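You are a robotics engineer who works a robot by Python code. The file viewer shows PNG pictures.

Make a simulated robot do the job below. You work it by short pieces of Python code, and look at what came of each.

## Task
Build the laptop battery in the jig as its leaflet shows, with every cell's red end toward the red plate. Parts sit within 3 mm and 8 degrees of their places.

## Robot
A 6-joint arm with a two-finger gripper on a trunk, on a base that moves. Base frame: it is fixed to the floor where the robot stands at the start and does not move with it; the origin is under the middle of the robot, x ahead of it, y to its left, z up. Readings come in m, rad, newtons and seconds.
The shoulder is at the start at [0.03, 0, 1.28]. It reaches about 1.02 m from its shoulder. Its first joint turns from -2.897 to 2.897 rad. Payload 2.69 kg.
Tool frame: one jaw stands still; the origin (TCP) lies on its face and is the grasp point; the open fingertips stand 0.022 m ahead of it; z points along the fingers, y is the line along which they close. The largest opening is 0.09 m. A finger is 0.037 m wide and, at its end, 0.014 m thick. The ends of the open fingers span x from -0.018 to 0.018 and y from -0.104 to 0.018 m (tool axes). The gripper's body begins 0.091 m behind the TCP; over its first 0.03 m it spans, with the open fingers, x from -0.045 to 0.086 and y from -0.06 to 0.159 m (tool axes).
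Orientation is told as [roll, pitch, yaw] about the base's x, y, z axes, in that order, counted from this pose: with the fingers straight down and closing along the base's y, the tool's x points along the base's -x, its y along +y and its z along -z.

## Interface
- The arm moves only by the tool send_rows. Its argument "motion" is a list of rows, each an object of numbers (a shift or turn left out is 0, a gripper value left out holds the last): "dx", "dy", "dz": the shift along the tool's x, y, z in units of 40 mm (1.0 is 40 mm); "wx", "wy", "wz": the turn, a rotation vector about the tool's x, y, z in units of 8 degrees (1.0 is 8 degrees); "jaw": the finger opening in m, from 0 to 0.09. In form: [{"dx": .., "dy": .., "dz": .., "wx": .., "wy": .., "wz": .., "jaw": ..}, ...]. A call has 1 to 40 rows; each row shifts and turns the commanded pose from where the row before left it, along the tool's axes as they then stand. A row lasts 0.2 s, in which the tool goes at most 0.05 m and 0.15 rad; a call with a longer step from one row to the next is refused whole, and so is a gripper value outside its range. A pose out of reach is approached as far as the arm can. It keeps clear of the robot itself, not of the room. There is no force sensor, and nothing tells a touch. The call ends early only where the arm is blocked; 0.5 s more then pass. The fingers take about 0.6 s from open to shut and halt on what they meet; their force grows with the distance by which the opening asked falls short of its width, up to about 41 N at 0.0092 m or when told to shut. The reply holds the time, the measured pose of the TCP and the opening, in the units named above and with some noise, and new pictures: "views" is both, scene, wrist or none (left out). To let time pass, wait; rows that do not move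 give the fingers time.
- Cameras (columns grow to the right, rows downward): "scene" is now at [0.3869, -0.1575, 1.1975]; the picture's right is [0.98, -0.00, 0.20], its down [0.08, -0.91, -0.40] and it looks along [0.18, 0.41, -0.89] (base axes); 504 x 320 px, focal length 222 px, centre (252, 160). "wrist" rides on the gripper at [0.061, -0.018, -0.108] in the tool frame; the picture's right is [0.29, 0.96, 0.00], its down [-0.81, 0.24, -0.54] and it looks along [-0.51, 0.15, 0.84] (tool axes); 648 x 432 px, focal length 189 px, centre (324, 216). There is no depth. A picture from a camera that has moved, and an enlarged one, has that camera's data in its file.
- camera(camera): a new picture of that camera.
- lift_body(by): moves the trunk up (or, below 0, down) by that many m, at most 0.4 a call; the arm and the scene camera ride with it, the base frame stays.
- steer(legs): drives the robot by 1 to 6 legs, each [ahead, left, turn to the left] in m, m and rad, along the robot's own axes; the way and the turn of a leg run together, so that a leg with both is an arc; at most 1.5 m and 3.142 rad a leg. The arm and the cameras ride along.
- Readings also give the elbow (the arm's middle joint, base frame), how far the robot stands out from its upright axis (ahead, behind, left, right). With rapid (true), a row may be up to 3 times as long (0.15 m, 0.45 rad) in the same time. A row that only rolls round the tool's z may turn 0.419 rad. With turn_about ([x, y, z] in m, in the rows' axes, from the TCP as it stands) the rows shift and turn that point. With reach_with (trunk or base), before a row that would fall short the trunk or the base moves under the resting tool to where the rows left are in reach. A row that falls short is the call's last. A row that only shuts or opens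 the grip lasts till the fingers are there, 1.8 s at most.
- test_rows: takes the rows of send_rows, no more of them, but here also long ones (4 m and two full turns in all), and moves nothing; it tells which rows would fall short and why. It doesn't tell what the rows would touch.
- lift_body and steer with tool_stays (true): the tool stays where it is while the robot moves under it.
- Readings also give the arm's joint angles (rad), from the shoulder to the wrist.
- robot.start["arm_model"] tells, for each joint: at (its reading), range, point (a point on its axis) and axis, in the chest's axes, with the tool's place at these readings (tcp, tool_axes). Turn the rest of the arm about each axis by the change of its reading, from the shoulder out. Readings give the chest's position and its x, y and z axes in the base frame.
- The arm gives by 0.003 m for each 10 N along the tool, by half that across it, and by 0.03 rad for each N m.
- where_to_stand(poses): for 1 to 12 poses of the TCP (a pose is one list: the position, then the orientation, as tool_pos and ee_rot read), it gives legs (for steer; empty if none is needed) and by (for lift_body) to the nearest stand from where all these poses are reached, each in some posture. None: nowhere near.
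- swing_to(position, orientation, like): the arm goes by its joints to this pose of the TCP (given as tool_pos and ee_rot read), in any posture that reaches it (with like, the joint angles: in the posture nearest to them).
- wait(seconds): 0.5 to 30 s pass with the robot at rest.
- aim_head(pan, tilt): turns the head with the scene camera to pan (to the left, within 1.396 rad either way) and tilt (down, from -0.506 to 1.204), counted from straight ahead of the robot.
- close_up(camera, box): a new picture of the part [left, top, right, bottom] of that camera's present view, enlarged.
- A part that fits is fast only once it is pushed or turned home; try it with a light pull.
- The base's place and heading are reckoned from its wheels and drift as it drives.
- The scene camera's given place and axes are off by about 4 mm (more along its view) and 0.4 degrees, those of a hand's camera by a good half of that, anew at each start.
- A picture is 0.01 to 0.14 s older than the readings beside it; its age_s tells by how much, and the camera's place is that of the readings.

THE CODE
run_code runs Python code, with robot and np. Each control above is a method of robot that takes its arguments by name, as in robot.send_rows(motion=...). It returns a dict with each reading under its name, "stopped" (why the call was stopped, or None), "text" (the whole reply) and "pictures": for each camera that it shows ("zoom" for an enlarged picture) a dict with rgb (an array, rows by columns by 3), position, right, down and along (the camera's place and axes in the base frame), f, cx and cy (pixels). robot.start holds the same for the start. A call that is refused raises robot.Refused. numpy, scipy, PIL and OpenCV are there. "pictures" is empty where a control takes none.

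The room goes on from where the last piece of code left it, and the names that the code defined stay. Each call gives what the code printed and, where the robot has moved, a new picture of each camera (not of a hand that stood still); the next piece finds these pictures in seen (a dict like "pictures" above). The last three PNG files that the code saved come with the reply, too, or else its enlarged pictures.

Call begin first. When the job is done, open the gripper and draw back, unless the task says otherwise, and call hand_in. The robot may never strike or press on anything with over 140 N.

Request:
begin()

```text
The code runs in /workdir/runs/start0.
time: 0.0
tool_pos: [0.373, -0.3084, 1.1062]
ee_rot: [0.002, 0.002, 0.0]
width: 0.0899
joint angles: [0.733, 0.442, 0.0, 2.087, 0.0, 0.613, -0.733]
elbow: [0.186, -0.1386, 1.6306]
trunk travel left (down, up): [-0.348, 0.192]
robot x, y, heading: [0.0004, 0.0013, 0.005]
stands out: [0.436, 0.27, 0.27, 0.415]
chest position: [0.0022, -0.0028, 1.2792]
chest axes: [[1.0, 0.0, -0.0022], [0.0, 1.0, 0.0016], [0.0022, -0.0016, 1.0]]
head pan, tilt: [-0.199, -0.422]
at 0 s; pictures: scene, wrist
```

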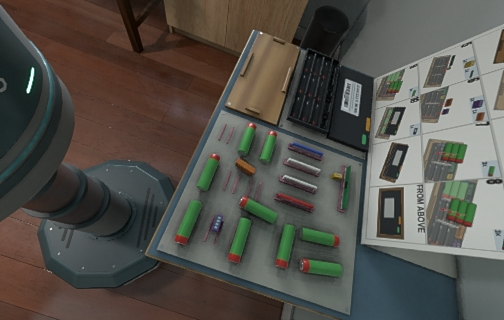

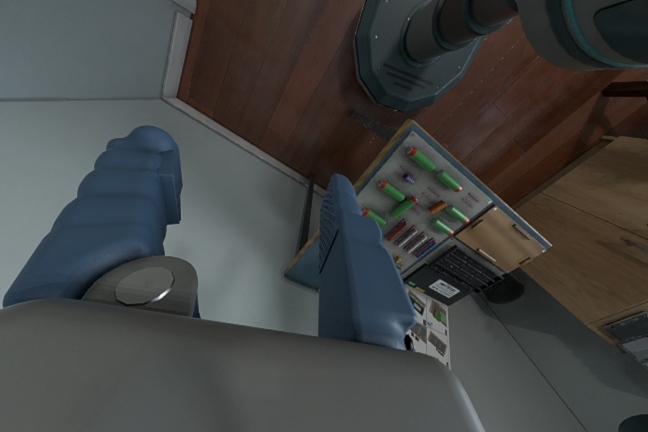

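```python
import os, json
print(os.getcwd(), os.listdir('.'))
for k,v in robot.start.items():
    if k=='pictures':
        for n,p in v.items():
            print(n,{a:b for a,b in p.items() if a!='rgb'})
    else: print(k,v)
r=robot.close_up(camera='scene',box=[350,20,504,150])
r2=robot.close_up(camera='scene',box=[350,130,504,260])
r3=robot.close_up(camera='scene',box=[210,20,390,160])
```

```text
/workdir/runs/start0 ['now.json', '.link', '.new', '.mark', '.shown', 'printed.txt', 'pics']
stopped None
text time: 0.0
tool_pos: [0.373, -0.3084, 1.1062]
ee_rot: [0.002, 0.002, 0.0]
width: 0.0899
joint angles: [0.733, 0.442, 0.0, 2.087, 0.0, 0.613, -0.733]
elbow: [0.186, -0.1386, 1.6306]
trunk travel left (down, up): [-0.348, 0.192]
robot x, y, heading: [0.0004, 0.0013, 0.005]
stands out: [0.436, 0.27, 0.27, 0.415]
chest position: [0.0022, -0.0028, 1.2792]
chest axes: [[1.0, 0.0, -0.0022], [0.0, 1.0, 0.0016], [0.0022, -0.0016, 1.0]]
head pan, tilt: [-0.199, -0.422]
time 0.0
tool_pos [0.373, -0.3084, 1.1062]
ee_rot [0.002, 0.002, 0.0]
width 0.0899
joint angles [0.733, 0.442, 0.0, 2.087, 0.0, 0.613, -0.733]
elbow [0.186, -0.1386, 1.6306]
trunk travel left (down, up) [-0.348, 0.192]
robot x, y, heading [0.0004, 0.0013, 0.005]
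stands out [0.436, 0.27, 0.27, 0.415]
chest position [0.0022, -0.0028, 1.2792]
chest axes [[1.0, 0.0, -0.0022], [0.0, 1.0, 0.0016], [0.0022, -0.0016, 1.0]]
head pan, tilt [-0.199, -0.422]
scene {'position': array([ 0.3869, -0.1575,  1.1975]), 'right': array([ 9.803e-01, -1.000e-04,  1.973e-01]), 'down': array([ 0.0808, -0.9121, -0.402 ]), 'along': array([ 0.18  ,  0.41  , -0.8941]), 'f': 222.5, 'cx': 252.0, 'cy': 160.0, 'age_s': 0.02}
wrist {'position': array([ 0.3118, -0.3255,  1.2144]), 'right': array([-0.2879,  0.9577,  0.0011]), 'down': array([0.8083, 0.2425, 0.5364]), 'along': array([ 0.5135,  0.1553, -0.8439]), 'f': 189.2, 'cx': 324.0, 'cy': 216.0, 'age_s': 0.028}
arm_model {'at': [0.73269, 0.44157, 0.0, 2.08672, 0.00035, 0.61209, -0.73321], 'range': [[-2.86234, 2.86234], [-1.46608, 2.05949], [0.0, 0.0], [0.03491, 2.56563], [-2.86234, 2.86234], [-2.00713, 2.00713], [-3.00197, 3.00197]], 'point': [[0.0276, 0.0018, -0.1724], [0.0272, 0.0021, 0.0007], [0.0657, -0.0326, 0.1109], [0.1819, -0.1372, 0.3511], [0.2574, -0.2051, 0.2761], [0.3668, -0.3035, 0.0683], [0.367, -0.3036, -0.0017]], 'axis': [[0.0022, -0.0016, -1.0], [0.6689, 0.7434, 0.0003], [0.0, 0.0, 0.0], [0.6689, 0.7434, 0.0003], [0.4296, -0.3863, -0.8162], [0.6691, 0.7431, 0.0005], [0.0032, -0.0022, -1.0]], 'slides': [False, False, False, False, False, False, False], 'tcp': [0.3675, -0.304, -0.1697], 'tool_axes': [[-1.0, -0.0001, -0.0032], [-0.0001, 1.0, -0.0022], [0.0032, -0.0022, -1.0]]}
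at 0 s; pictures: 002_zoom.png, 003_zoom.png, 004_zoom.png
```

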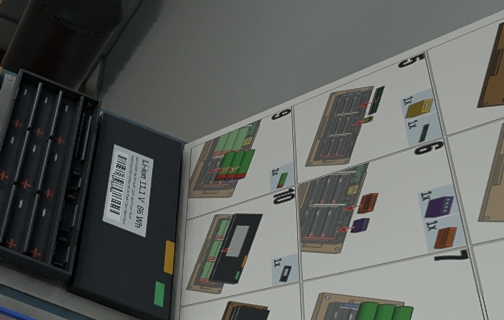

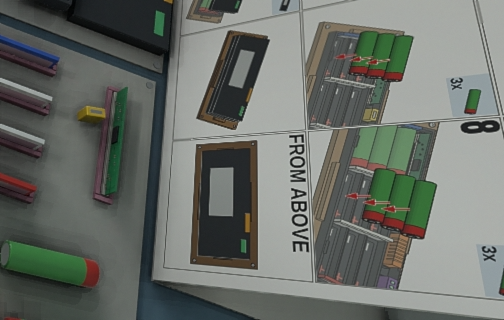

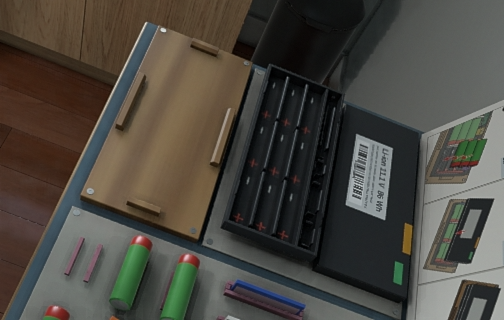

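```python
from PIL import Image
def cam(p): return {a:(np.round(b,4).tolist() if isinstance(b,np.ndarray) else b) for a,b in p.items() if a!='rgb'}
def save(p,name,scale=1,rot=0):
    im=Image.fromarray(p['rgb'] if isinstance(p,dict) else p)
    if scale!=1: im=im.resize((int(im.width*scale),int(im.height*scale)),Image.LANCZOS)
    if rot: im=im.rotate(rot,expand=True)
    im.save(name)
r=robot.aim_head(pan=0.0,tilt=-0.422)
print(r['text']); print(cam(r['pictures']['scene'])); save(r['pictures']['scene'],'a.png',2)
r=robot.aim_head(pan=0.0,tilt=-0.1)
print(cam(r['pictures']['scene'])); save(r['pictures']['scene'],'b.png',2)
```

```text
time: 1.1
tool_pos: [0.3731, -0.3086, 1.1059]
ee_rot: [0.002, 0.002, 0.0]
width: 0.0899
joint angles: [0.733, 0.443, 0.0, 2.086, 0.0, 0.614, -0.733]
elbow: [0.1844, -0.1371, 1.6285]
trunk travel left (down, up): [-0.348, 0.192]
robot x, y, heading: [0.0004, 0.0013, 0.005]
stands out: [0.436, 0.27, 0.27, 0.415]
chest position: [0.0022, -0.0027, 1.2792]
chest axes: [[1.0, 0.0, -0.0022], [0.0, 1.0, 0.0016], [0.0022, -0.0016, 1.0]]
head pan, tilt: [0.0, -0.422]
{'position': [0.3726, -0.1577, 1.1959], 'right': [1.0, 0.0002, -0.0022], 'down': [-0.0007, -0.9117, -0.411], 'along': [-0.0021, 0.411, -0.9117], 'f': 222.5, 'cx': 252.0, 'cy': 160.0, 'age_s': 0.017}
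{'position': [0.3726, -0.1838, 1.1806], 'right': [1.0, 0.0002, -0.0022], 'down': [-0.0001, -0.9948, -0.1021], 'along': [-0.0022, 0.1021, -0.9948], 'f': 222.5, 'cx': 252.0, 'cy': 160.0, 'age_s': 0.037}
at 2 s; pictures: scene, wrist, a.png, b.png
```

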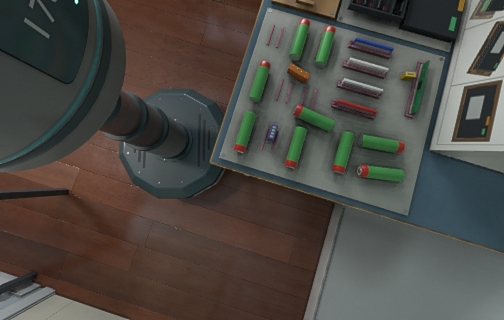

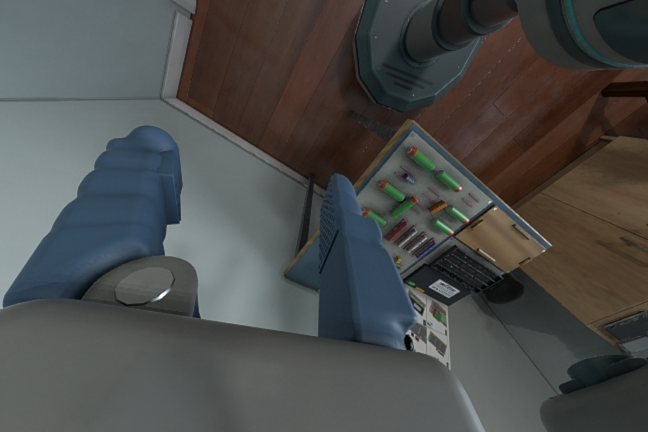

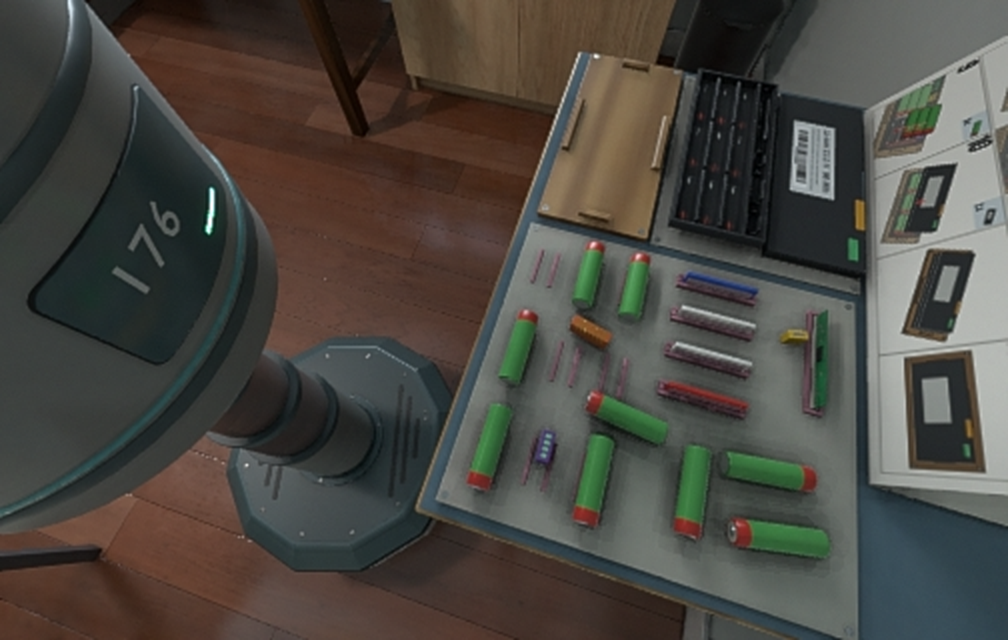

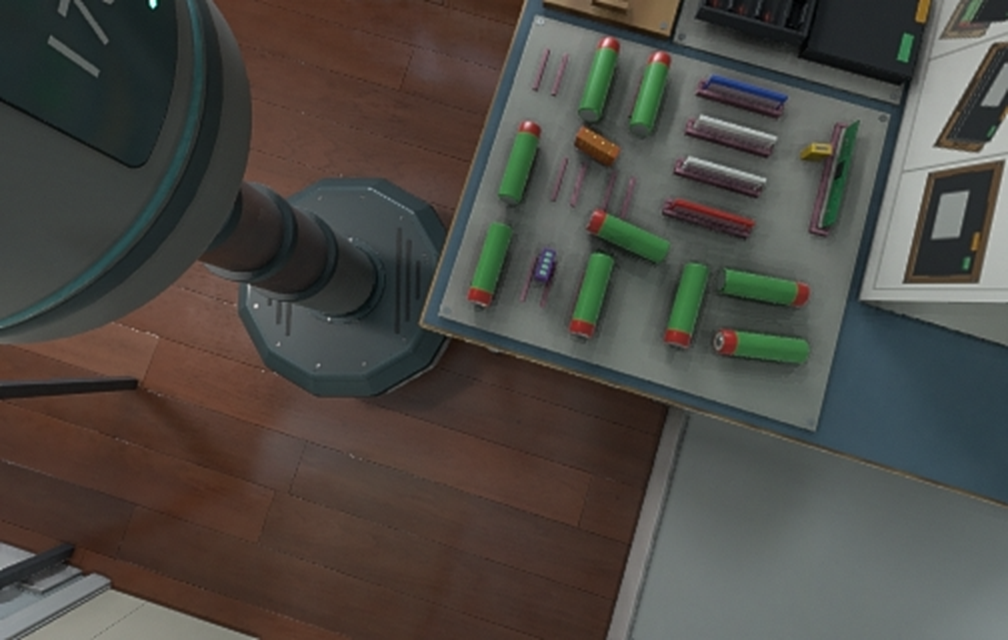

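```python
r=robot.aim_head(pan=-0.95,tilt=-0.35)
print(cam(r['pictures']['scene'])); save(r['pictures']['scene'],'a.png',2,90)
```

```text
{'position': [0.4354, -0.1631, 1.224], 'right': [0.5827, -0.0016, 0.8127], 'down': [0.2799, -0.9384, -0.2026], 'along': [0.7629, 0.3455, -0.5464], 'f': 222.5, 'cx': 252.0, 'cy': 160.0, 'age_s': 0.033}
at 4 s; pictures: scene, wrist, a.png
```

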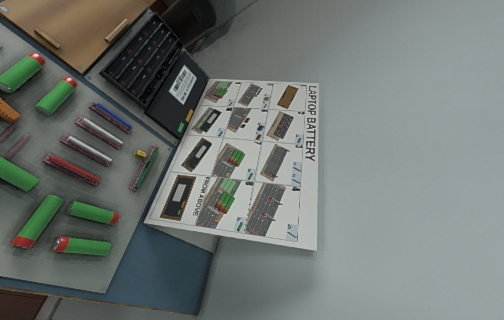

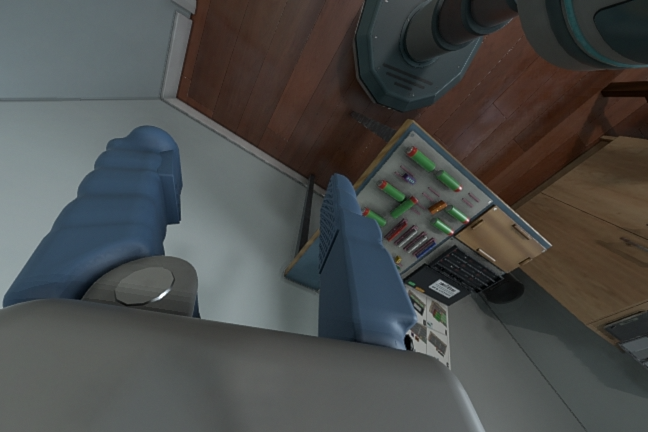

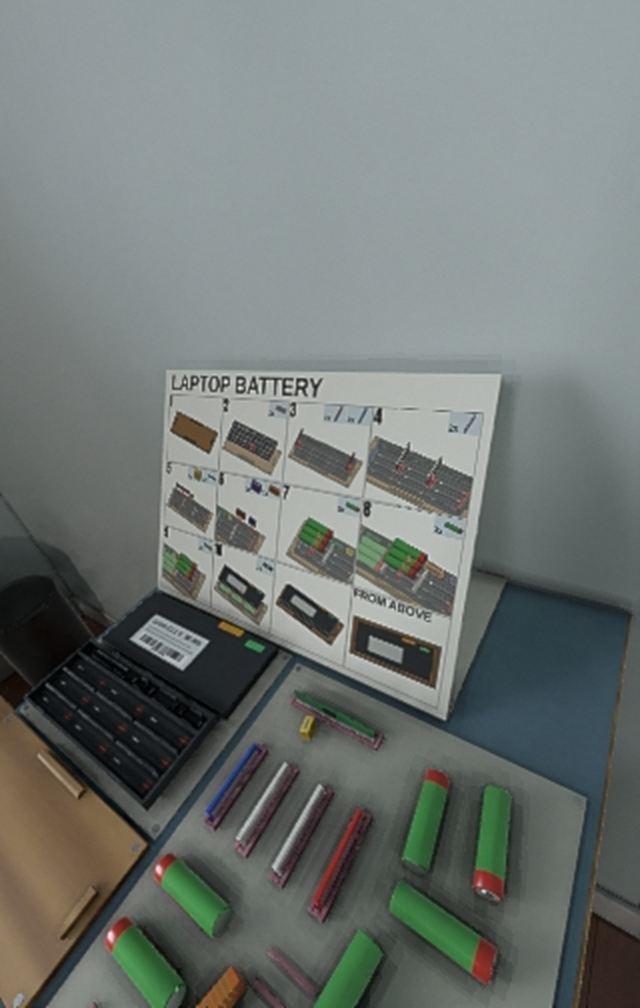

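```python
import cv2
def mosaic(camera,box,S=6):
    W,H=(504,320) if camera=='scene' else (648,432)
    w,h=W/S,H/S
    l,t,rr,b=box
    out=np.zeros((int((b-t)*S),int((rr-l)*S),3),np.uint8)
    base=robot.camera(camera=camera)['pictures'][camera]
    y=t
    while y<b:
        x=l
        while x<rr:
            x0=min(x,W-w); y0=min(y,H-h)
            z=robot.close_up(camera=camera,box=[x0,y0,x0+w,y0+h])['pictures']['zoom']
            s=z['f']/base['f']
            # zoom px -> base px -> mosaic px
            M=np.array([[S/s,0,(base['cx']-l)*S-z['cx']*S/s],[0,S/s,(base['cy']-t)*S-z['cy']*S/s]])
            M[:,2]+=0.5*S/s-0.5
            wimg=cv2.warpAffine(z['rgb'],M,(out.shape[1],out.shape[0]),flags=cv2.INTER_LINEAR,borderMode=cv2.BORDER_REPLICATE)
            m=cv2.warpAffine(np.ones(z['rgb'].shape[:2],np.uint8),M,(out.shape[1],out.shape[0]),flags=cv2.INTER_NEAREST)
            out[m>0]=wimg[m>0]
            x+=w-1
        y+=h-1
    p=dict(base); p['rgb']=out; p['f']=base['f']*S; p['cx']=(base['cx']-l)*S; p['cy']=(base['cy']-t)*S
    return p
z=robot.close_up(camera='scene',box=[200,80,284,133.3])
print(z['text'], cam(z['pictures']['zoom']), z['pictures']['zoom']['rgb'].shape)
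L=mosaic('scene',[140,70,325,260])
save(L,'leaf.png',1,90)
```

```text
6.00 times; it has an f, cx and cy of its own {'position': [0.4354, -0.1631, 1.224], 'right': [0.5827, -0.0016, 0.8127], 'down': [0.2799, -0.9384, -0.2026], 'along': [0.7629, 0.3455, -0.5464], 'f': 1334.8, 'cx': 312.0, 'cy': 480.1, 'age_s': 0.033} (320, 504, 3)
at 4 s; pictures: leaf.png
```

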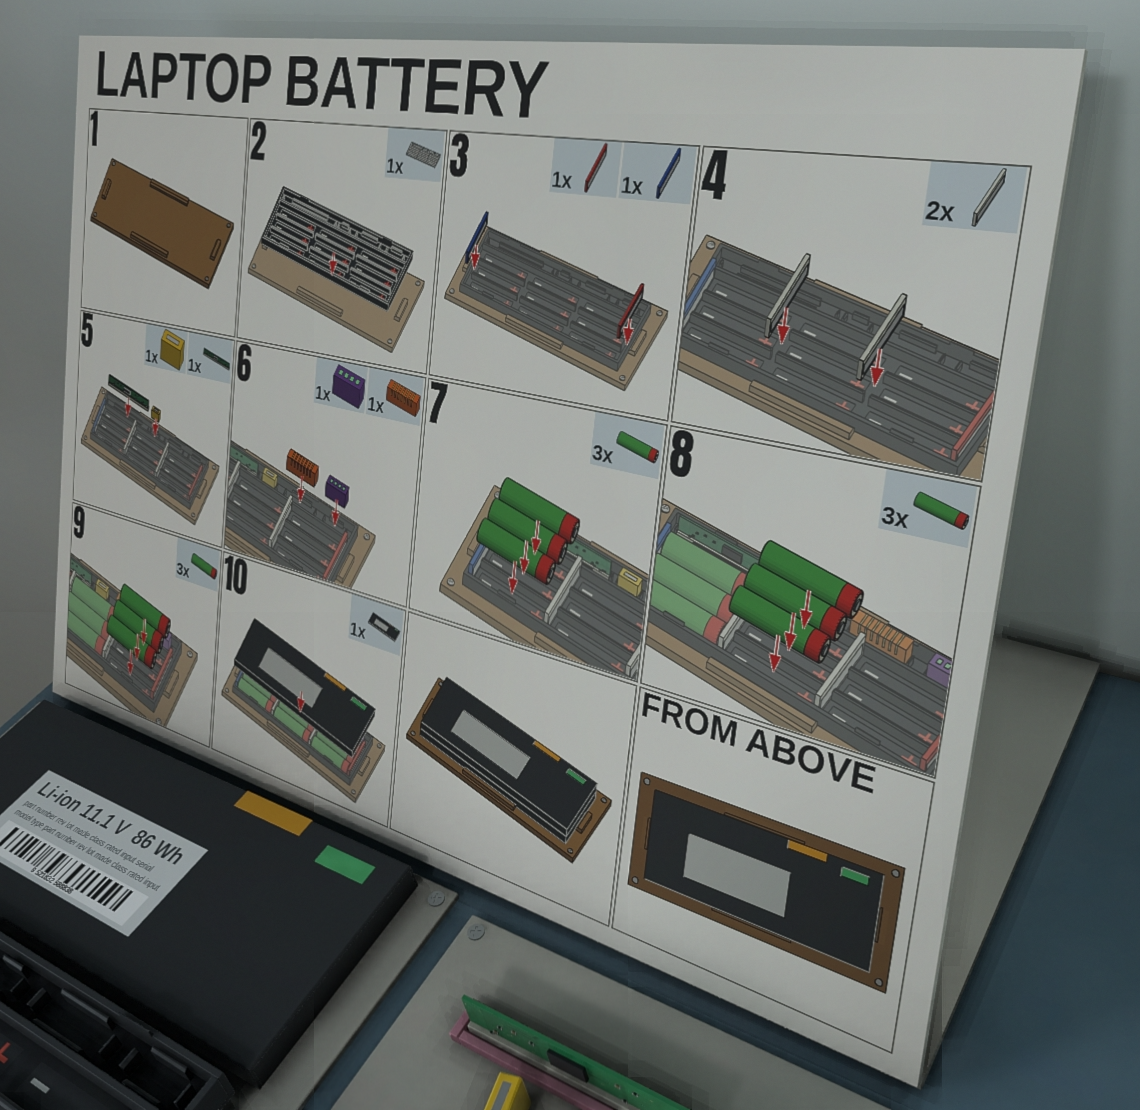

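```python
im=np.array(Image.open('leaf.png'))
src=np.float32([[89,108],[1031,166],[893,1052],[65,683]])
dst=np.float32([[0,0],[2400,0],[2400,1650],[0,1650]])
Hm=cv2.getPerspectiveTransform(src,dst)
R=cv2.warpPerspective(im,Hm,(2400,1650),flags=cv2.INTER_CUBIC)
Image.fromarray(R[:1100,:1200]).save('l1.png'); Image.fromarray(R[:1100,1200:]).save('l2.png'); Image.fromarray(R[1100:,:]).resize((1800,412)).save('l3.png')
```

```text
at 4 s; pictures: l1.png, l2.png, l3.png
```

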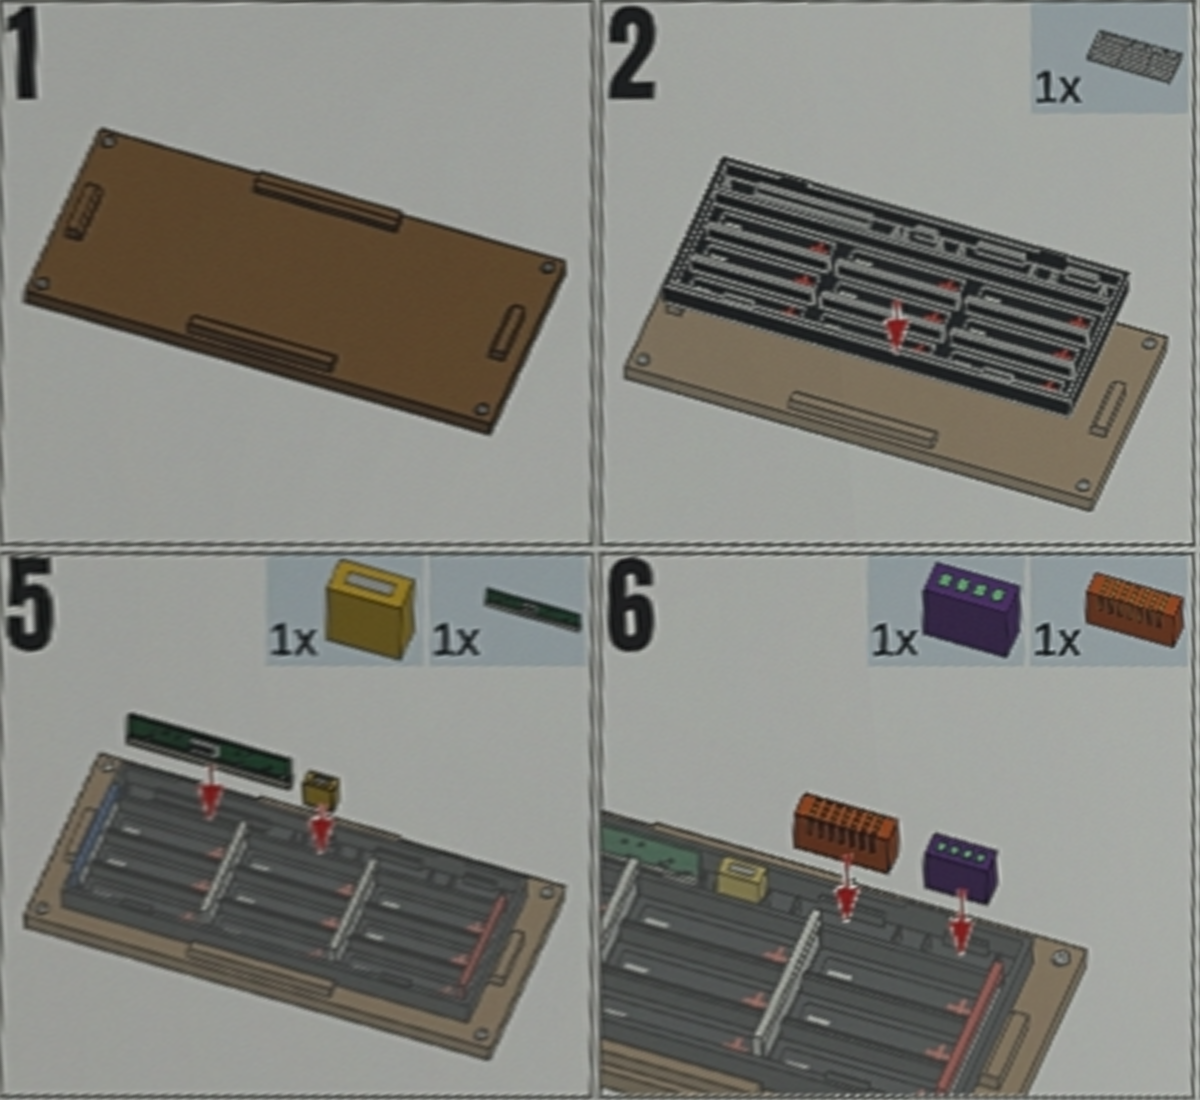

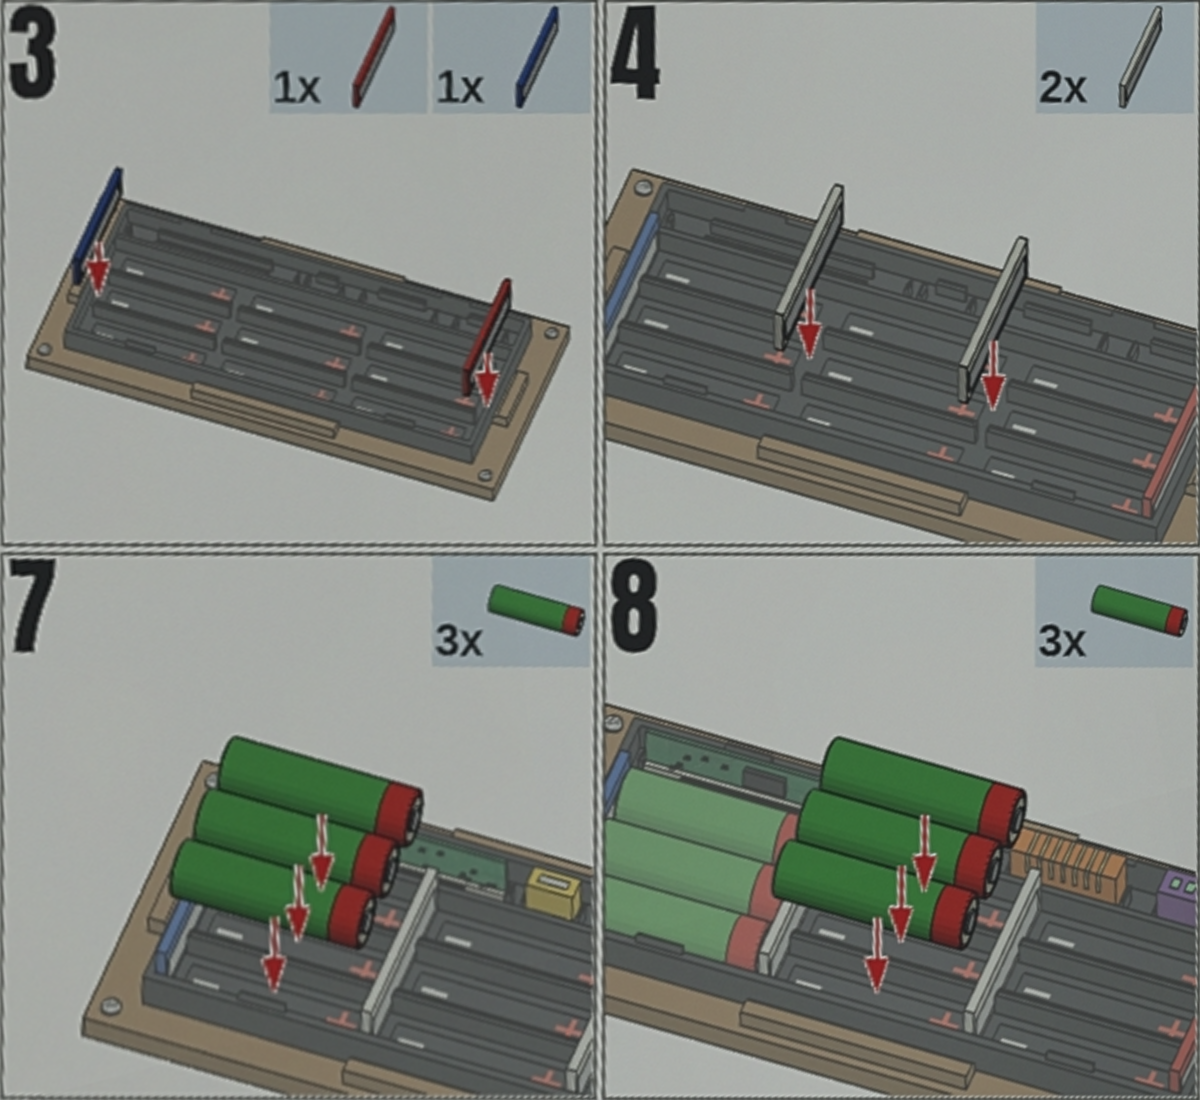

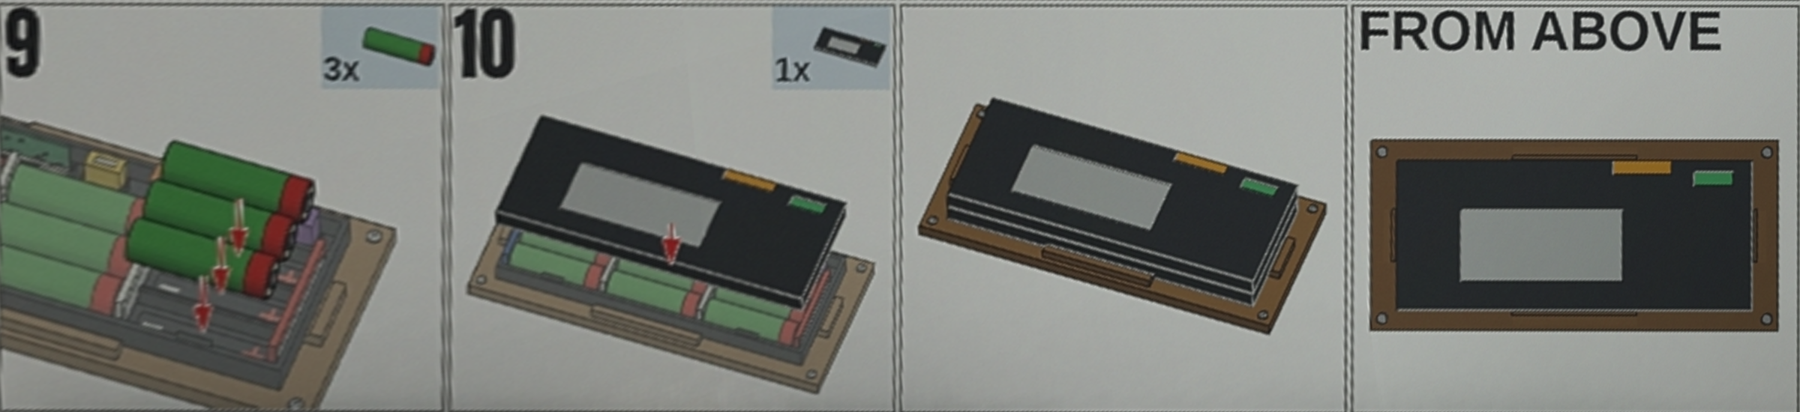

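```python
r=robot.aim_head(pan=-0.199,tilt=-0.422)
A=mosaic('scene',[140,20,380,320])
print(cam(A))
Image.fromarray(A['rgb'][:900,400:]).save('a.png'); Image.fromarray(A['rgb'][500:]).save('b.png')
```

```text
{'position': [0.3872, -0.1578, 1.1973], 'right': [0.9804, -0.0002, 0.1972], 'down': [0.0807, -0.912, -0.4022], 'along': [0.1799, 0.4102, -0.8941], 'f': 1335.0, 'cx': 672.0, 'cy': 840.0, 'age_s': 0.033}
at 5 s; pictures: scene, wrist, a.png, b.png
```

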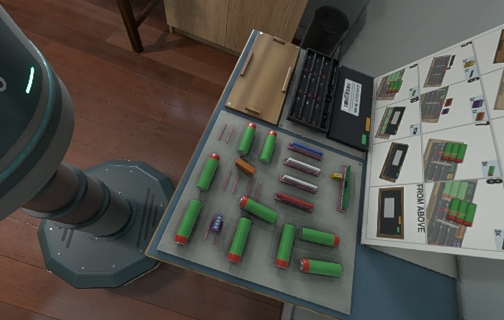

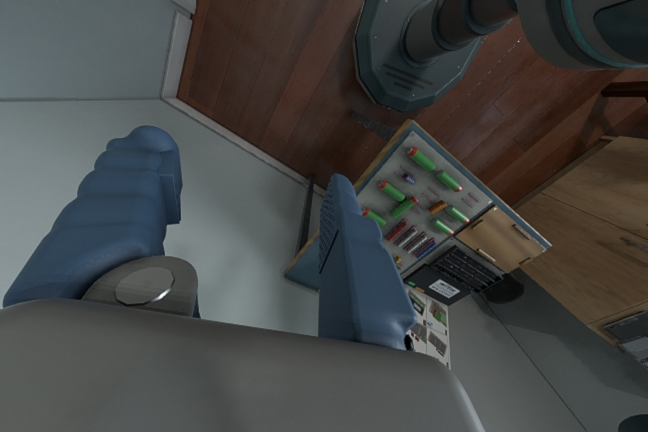

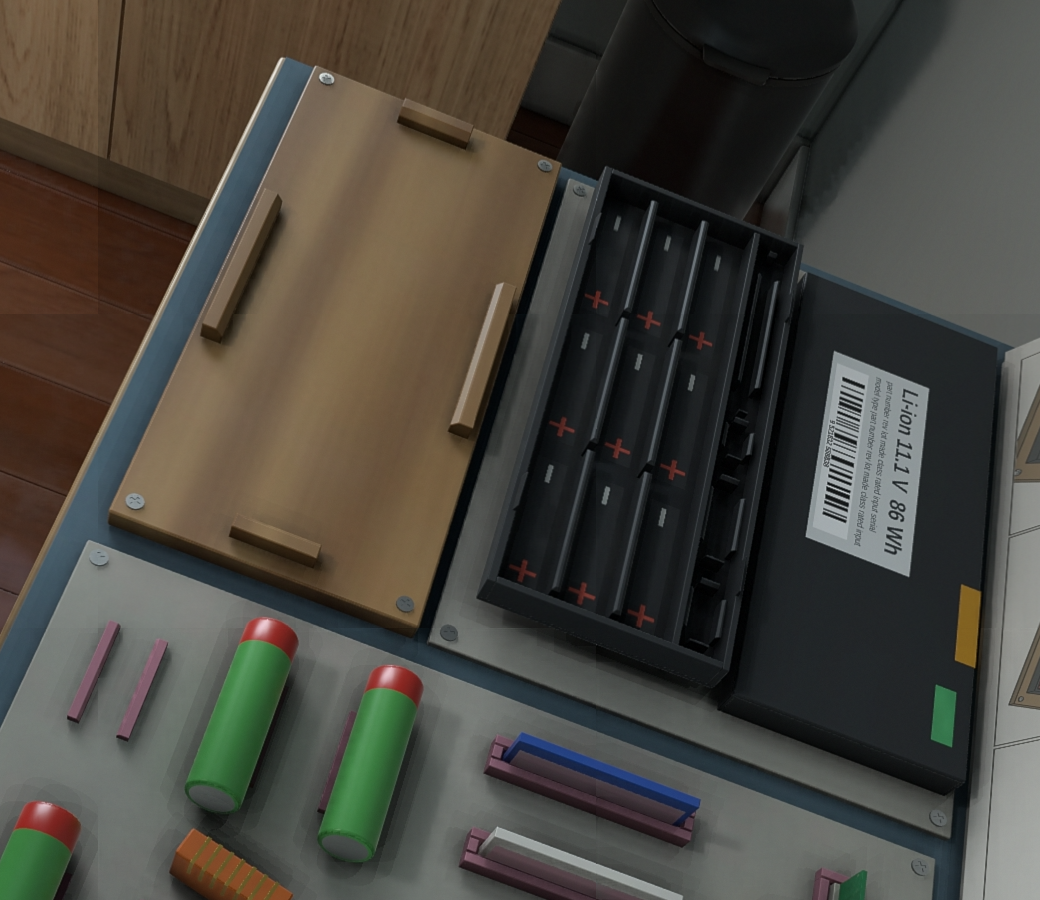

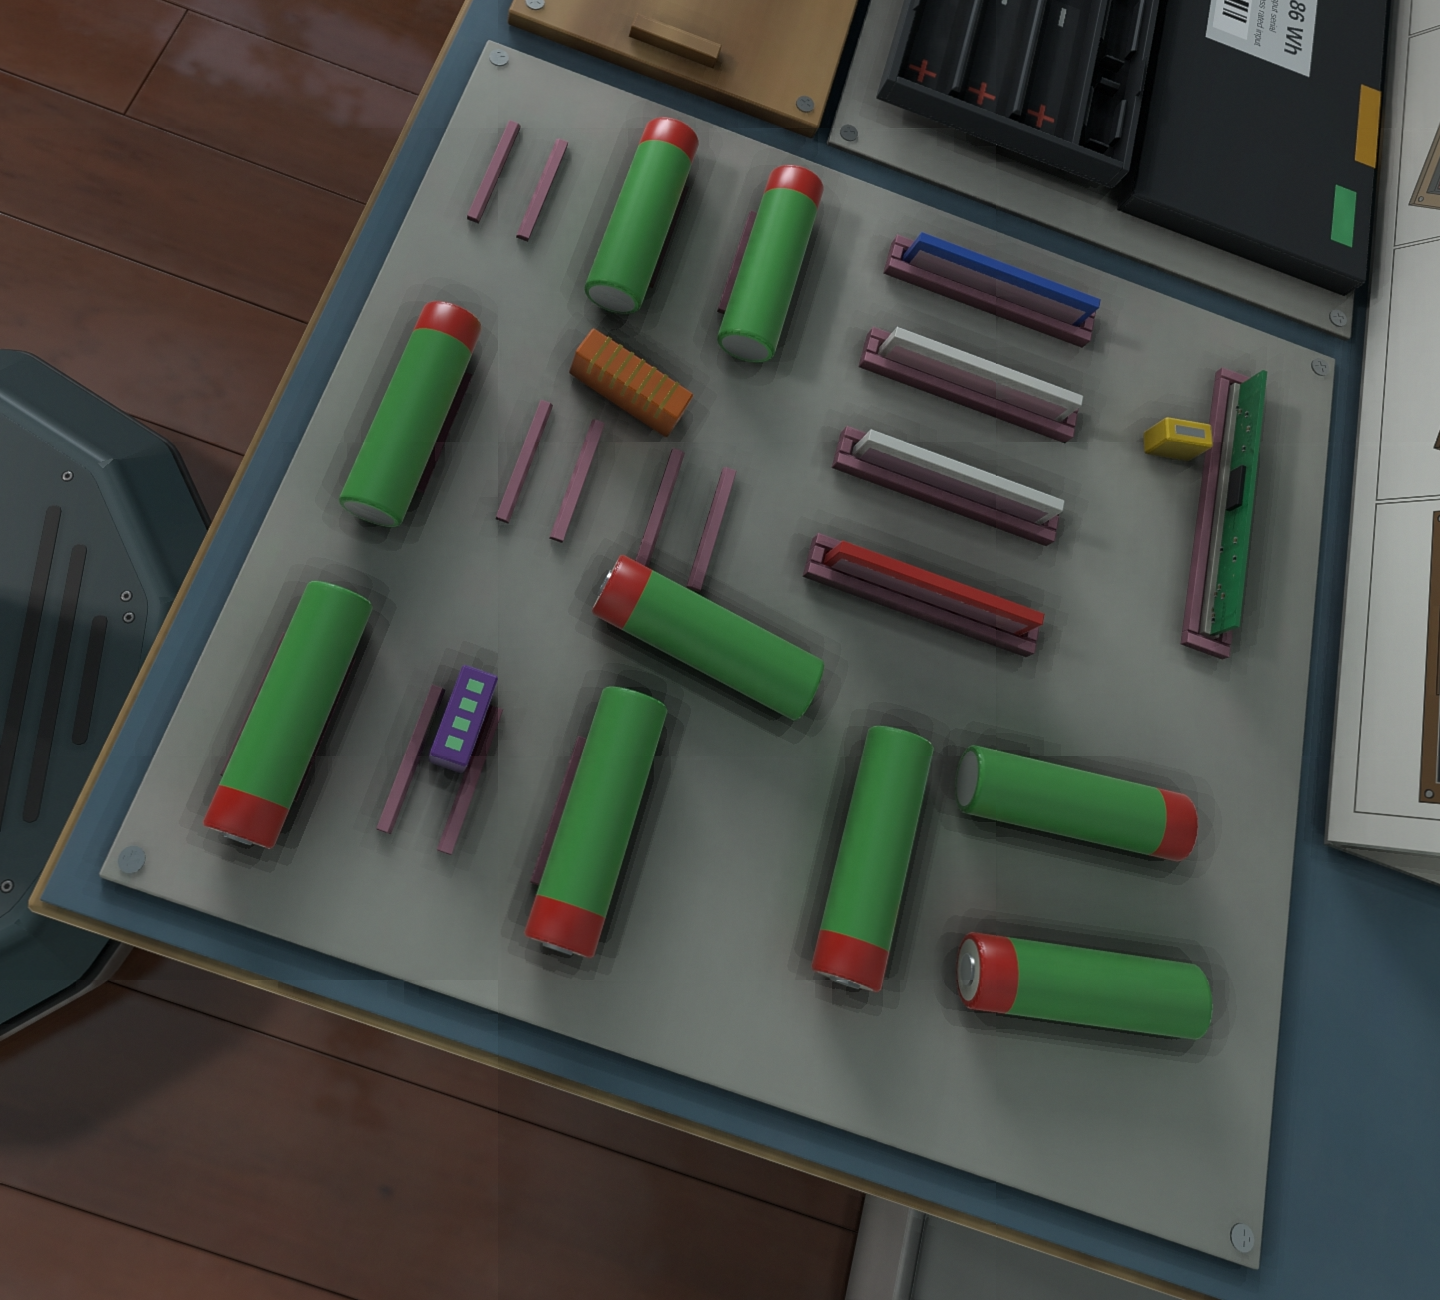

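```python
B=mosaic('wrist',[340,110,560,320])
print(cam(B)); save(B,'a.png')
def ray(p,u,v):
    d=p['along']+p['right']*(u-p['cx'])/p['f']+p['down']*(v-p['cy'])/p['f']
    return np.array(p['position']),d/np.linalg.norm(d)
def proj(p,X):
    X=np.asarray(X,float)-p['position']
    z=X@p['along']
    return np.stack([p['cx']+p['f']*(X@p['right'])/z,p['cy']+p['f']*(X@p['down'])/z],-1)
def onz(p,u,v,z):
    o,d=ray(p,u,v); return o+d*(z-o[2])/d[2]
def tri(obs):
    M=np.zeros((3,3)); b=np.zeros(3)
    for p,u,v in obs:
        o,d=ray(p,u,v); P=np.eye(3)-np.outer(d,d); M+=P; b+=P@o
    X=np.linalg.solve(M,b)
    return X,[np.round(proj(p,X)-[u,v],1).tolist() for p,u,v in obs]
```

```text
{'position': [0.3121, -0.3257, 1.2141], 'right': [-0.288, 0.9576, 0.0023], 'down': [0.8089, 0.242, 0.5358], 'along': [0.5126, 0.1562, -0.8443], 'f': 1135.1999999999998, 'cx': -96.0, 'cy': 636.0, 'age_s': 0.042}
at 5 s; pictures: a.png
```

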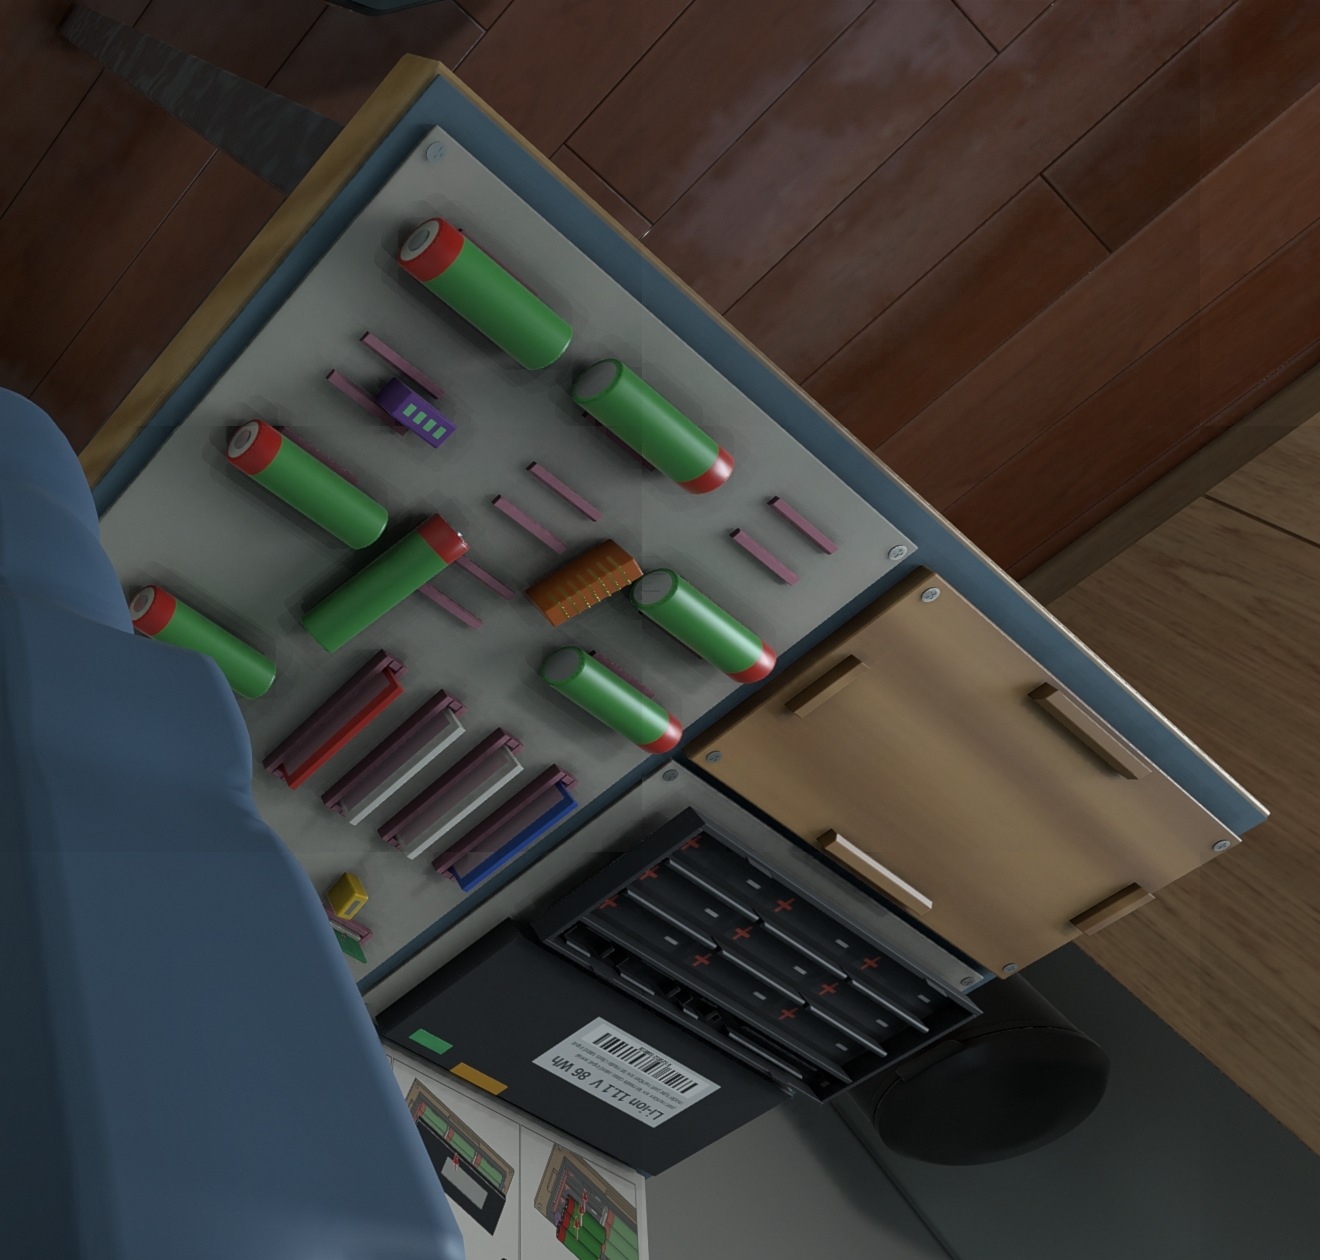

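```python
pts={'m1':((132,1360),(435,152)),'m2':((499,557),(897,553)),'j1':((535,501),(930,595)),'j2':((805,604),(713,757)),'j3':((726,78),(1221,846)),'j4':((944,165),(1009,968)),'k1':((849,632),(670,775)),'k2':((980,190),(967,981))}
for k,(a,b) in pts.items():
    X,e=tri([(A,*a),(B,*b)]); print(k,np.round(X,4),e)
def ortho(p,z,x0,x1,y0,y1,res=0.0005,Rm=np.eye(2),o=np.zeros(2)):
    xs=np.arange(x0,x1,res); ys=np.arange(y1,y0,-res)
    gx,gy=np.meshgrid(xs,ys)
    g=np.stack([gx,gy],-1)@Rm.T+o
    X=np.concatenate([g,np.full(gx.shape+(1,),z)],-1)
    uv=proj(p,X).astype(np.float32)-0.5
    return cv2.remap(p['rgb'],uv[...,0],uv[...,1],cv2.INTER_LINEAR)
```

```text
m1 [ 0.3245 -0.1391  0.8149] [[-0.3, -0.1], [-0.2, 0.3]]
m2 [0.4041 0.1221 0.81  ] [[1.0, 0.8], [1.2, -0.4]]
j1 [0.4153 0.1445 0.8144] [[0.9, 0.8], [1.1, -0.4]]
j2 [0.513  0.1154 0.8132] [[-0.2, -0.1], [-0.2, 0.2]]
j3 [0.4909 0.3932 0.8079] [[1.7, 1.9], [3.1, -0.5]]
j4 [0.5932 0.3707 0.8025] [[0.9, 0.6], [1.0, -0.3]]
k1 [0.531  0.1099 0.8071] [[-0.8, -0.3], [-0.7, 0.5]]
k2 [0.6122 0.3661 0.7969] [[0.1, 0.1], [0.0, 0.0]]
at 5 s; pictures: none, as the robot has not moved
```

```python
from scipy.spatial.transform import Rotation as Rot
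R0=np.diag([-1.,1,-1])
def Rof(e): return Rot.from_euler('xyz',e).as_matrix()@R0
def eof(R): return Rot.from_matrix(R@R0).as_euler('xyz')
r=robot.aim_head(pan=0.0,tilt=1.1)
print(cam(r['pictures']['scene'])); save(r['pictures']['scene'],'a.png',2,180)
for i in range(5):
    r=robot.wait(seconds=0.5); print(r['tool_pos'],r['ee_rot'],r['width'],r['joint angles'], r['chest position'])
print(r.keys())
r=robot.camera(camera='wrist'); print(r.keys(), r['text'])
```

```text
{'position': [0.3737, -0.2796, 1.197], 'right': [0.9999, 0.0001, 0.0118], 'down': [-0.0097, -0.5599, 0.8285], 'along': [0.0067, -0.8286, -0.5598], 'f': 222.5, 'cx': 252.0, 'cy': 160.0, 'age_s': 0.04}
[0.3731, -0.3086, 1.1059] [0.002, 0.002, 0.0] 0.0899 [0.733, 0.443, 0.0, 2.086, 0.0, 0.614, -0.733] [0.0022, -0.0027, 1.2792]
[0.3732, -0.3086, 1.1059] [0.002, 0.002, 0.0] 0.0899 [0.733, 0.443, 0.0, 2.086, 0.0, 0.614, -0.733] [0.0022, -0.0027, 1.2792]
[0.3731, -0.3086, 1.1059] [0.002, 0.002, 0.0] 0.0899 [0.733, 0.443, 0.0, 2.086, 0.0, 0.614, -0.733] [0.0022, -0.0027, 1.2792]
[0.3731, -0.3086, 1.1059] [0.002, 0.002, 0.0] 0.0899 [0.733, 0.443, 0.0, 2.086, 0.0, 0.614, -0.733] [0.0022, -0.0027, 1.2792]
[0.3731, -0.3086, 1.1059] [0.002, 0.002, 0.0] 0.0899 [0.733, 0.443, 0.0, 2.086, 0.0, 0.614, -0.733] [0.0022, -0.0027, 1.2792]
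dict_keys(['stopped', 'text', 'time', 'tool_pos', 'ee_rot', 'width', 'joint angles', 'elbow', 'trunk travel left (down, up)', 'robot x, y, heading', 'stands out', 'chest position', 'chest axes', 'head pan, tilt', 'pictures'])
dict_keys(['stopped', 'text', 'taken', 'pictures']) taken
at 10 s; pictures: scene, wrist, a.png
```

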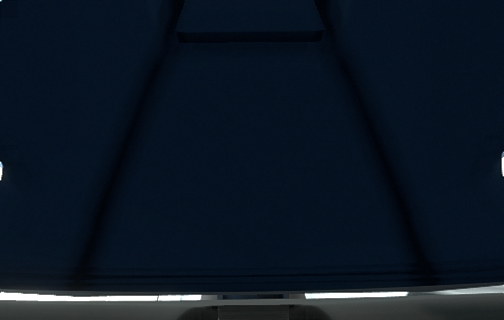

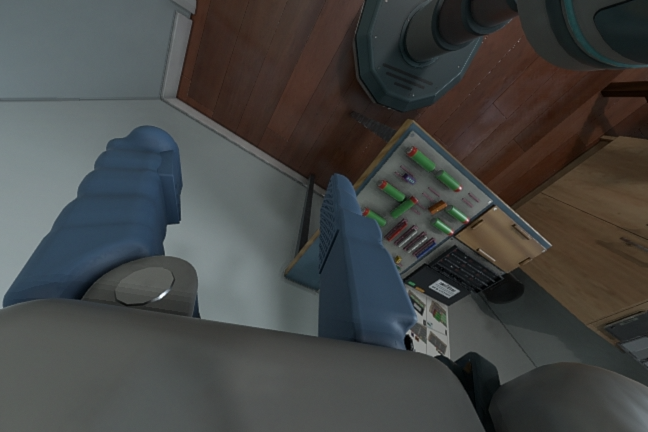

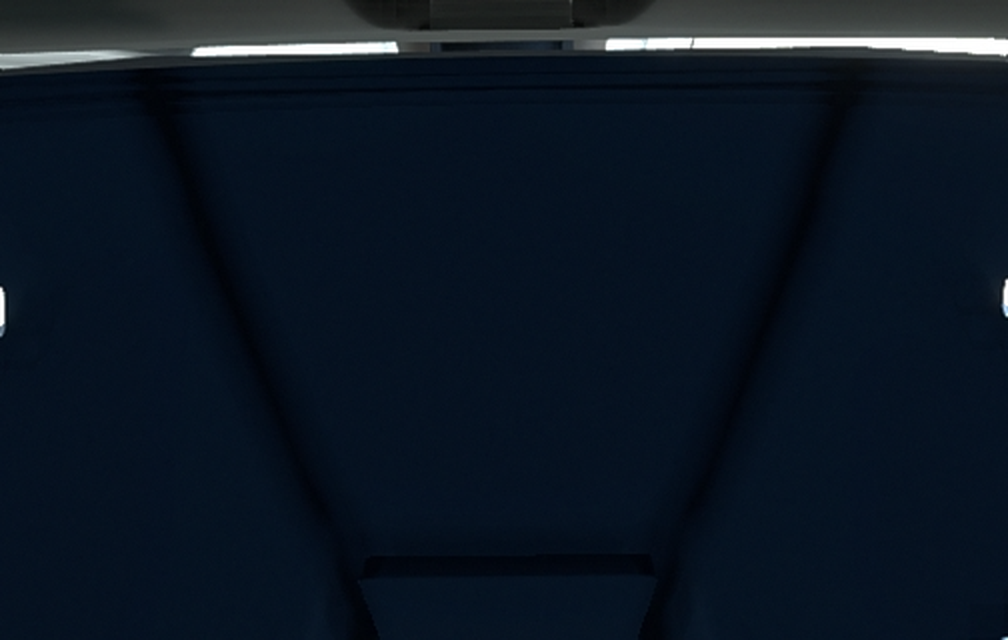

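```python
print(robot.wait(seconds=0.5)['head pan, tilt'])
r=robot.aim_head(pan=0.0,tilt=0.0)
print(r['head pan, tilt'],cam(r['pictures']['scene']))
r=robot.send_rows(motion=[{'dy':0.5},{'dy':0.5}],views='both')
print(r['text']); print(cam(r['pictures']['scene'])); print(cam(r['pictures']['wrist']))
```

```text
[-0.014, 0.979]
[-0.002, 0.0] {'position': [0.3728, -0.1929, 1.1776], 'right': [1.0, 0.0001, -0.0005], 'down': [0.0001, -1.0, -0.0014], 'along': [-0.0005, 0.0014, -1.0], 'f': 222.5, 'cx': 252.0, 'cy': 160.0, 'age_s': 0.016}
time: 13.6
tool_pos: [0.3694, -0.2657, 1.1087]
ee_rot: [0.002, 0.002, 0.0]
width: 0.0899
joint angles: [0.665, 0.389, 0.0, 2.173, 0.0, 0.578, -0.667]
elbow: [0.1792, -0.1206, 1.6395]
joints allow a turn about the tool's z of: [3.665, -2.269]
trunk travel left (down, up): [-0.348, 0.192]
robot x, y, heading: [0.0004, 0.0013, 0.005]
stands out: [0.433, 0.27, 0.27, 0.373]
chest position: [0.002, -0.0023, 1.2792]
chest axes: [[1.0, 0.0, -0.002], [0.0, 1.0, 0.0013], [0.002, -0.0013, 1.0]]
head pan, tilt: [-0.002, 0.0]
{'position': [0.3696, -0.1512, 1.1799], 'right': [1.0, -0.0001, -0.0002], 'down': [-0.0001, -1.0, -0.0011], 'along': [-0.0002, 0.0011, -1.0], 'f': 222.5, 'cx': 252.0, 'cy': 160.0, 'age_s': 0.016}
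{'position': [0.3101, -0.2848, 1.2158], 'right': [-0.2889, 0.9573, 0.0011], 'down': [0.8093, 0.2436, 0.5346], 'along': [0.5115, 0.1553, -0.8451], 'f': 189.2, 'cx': 324.0, 'cy': 216.0, 'age_s': 0.025}
at 14 s; pictures: scene, wrist
```

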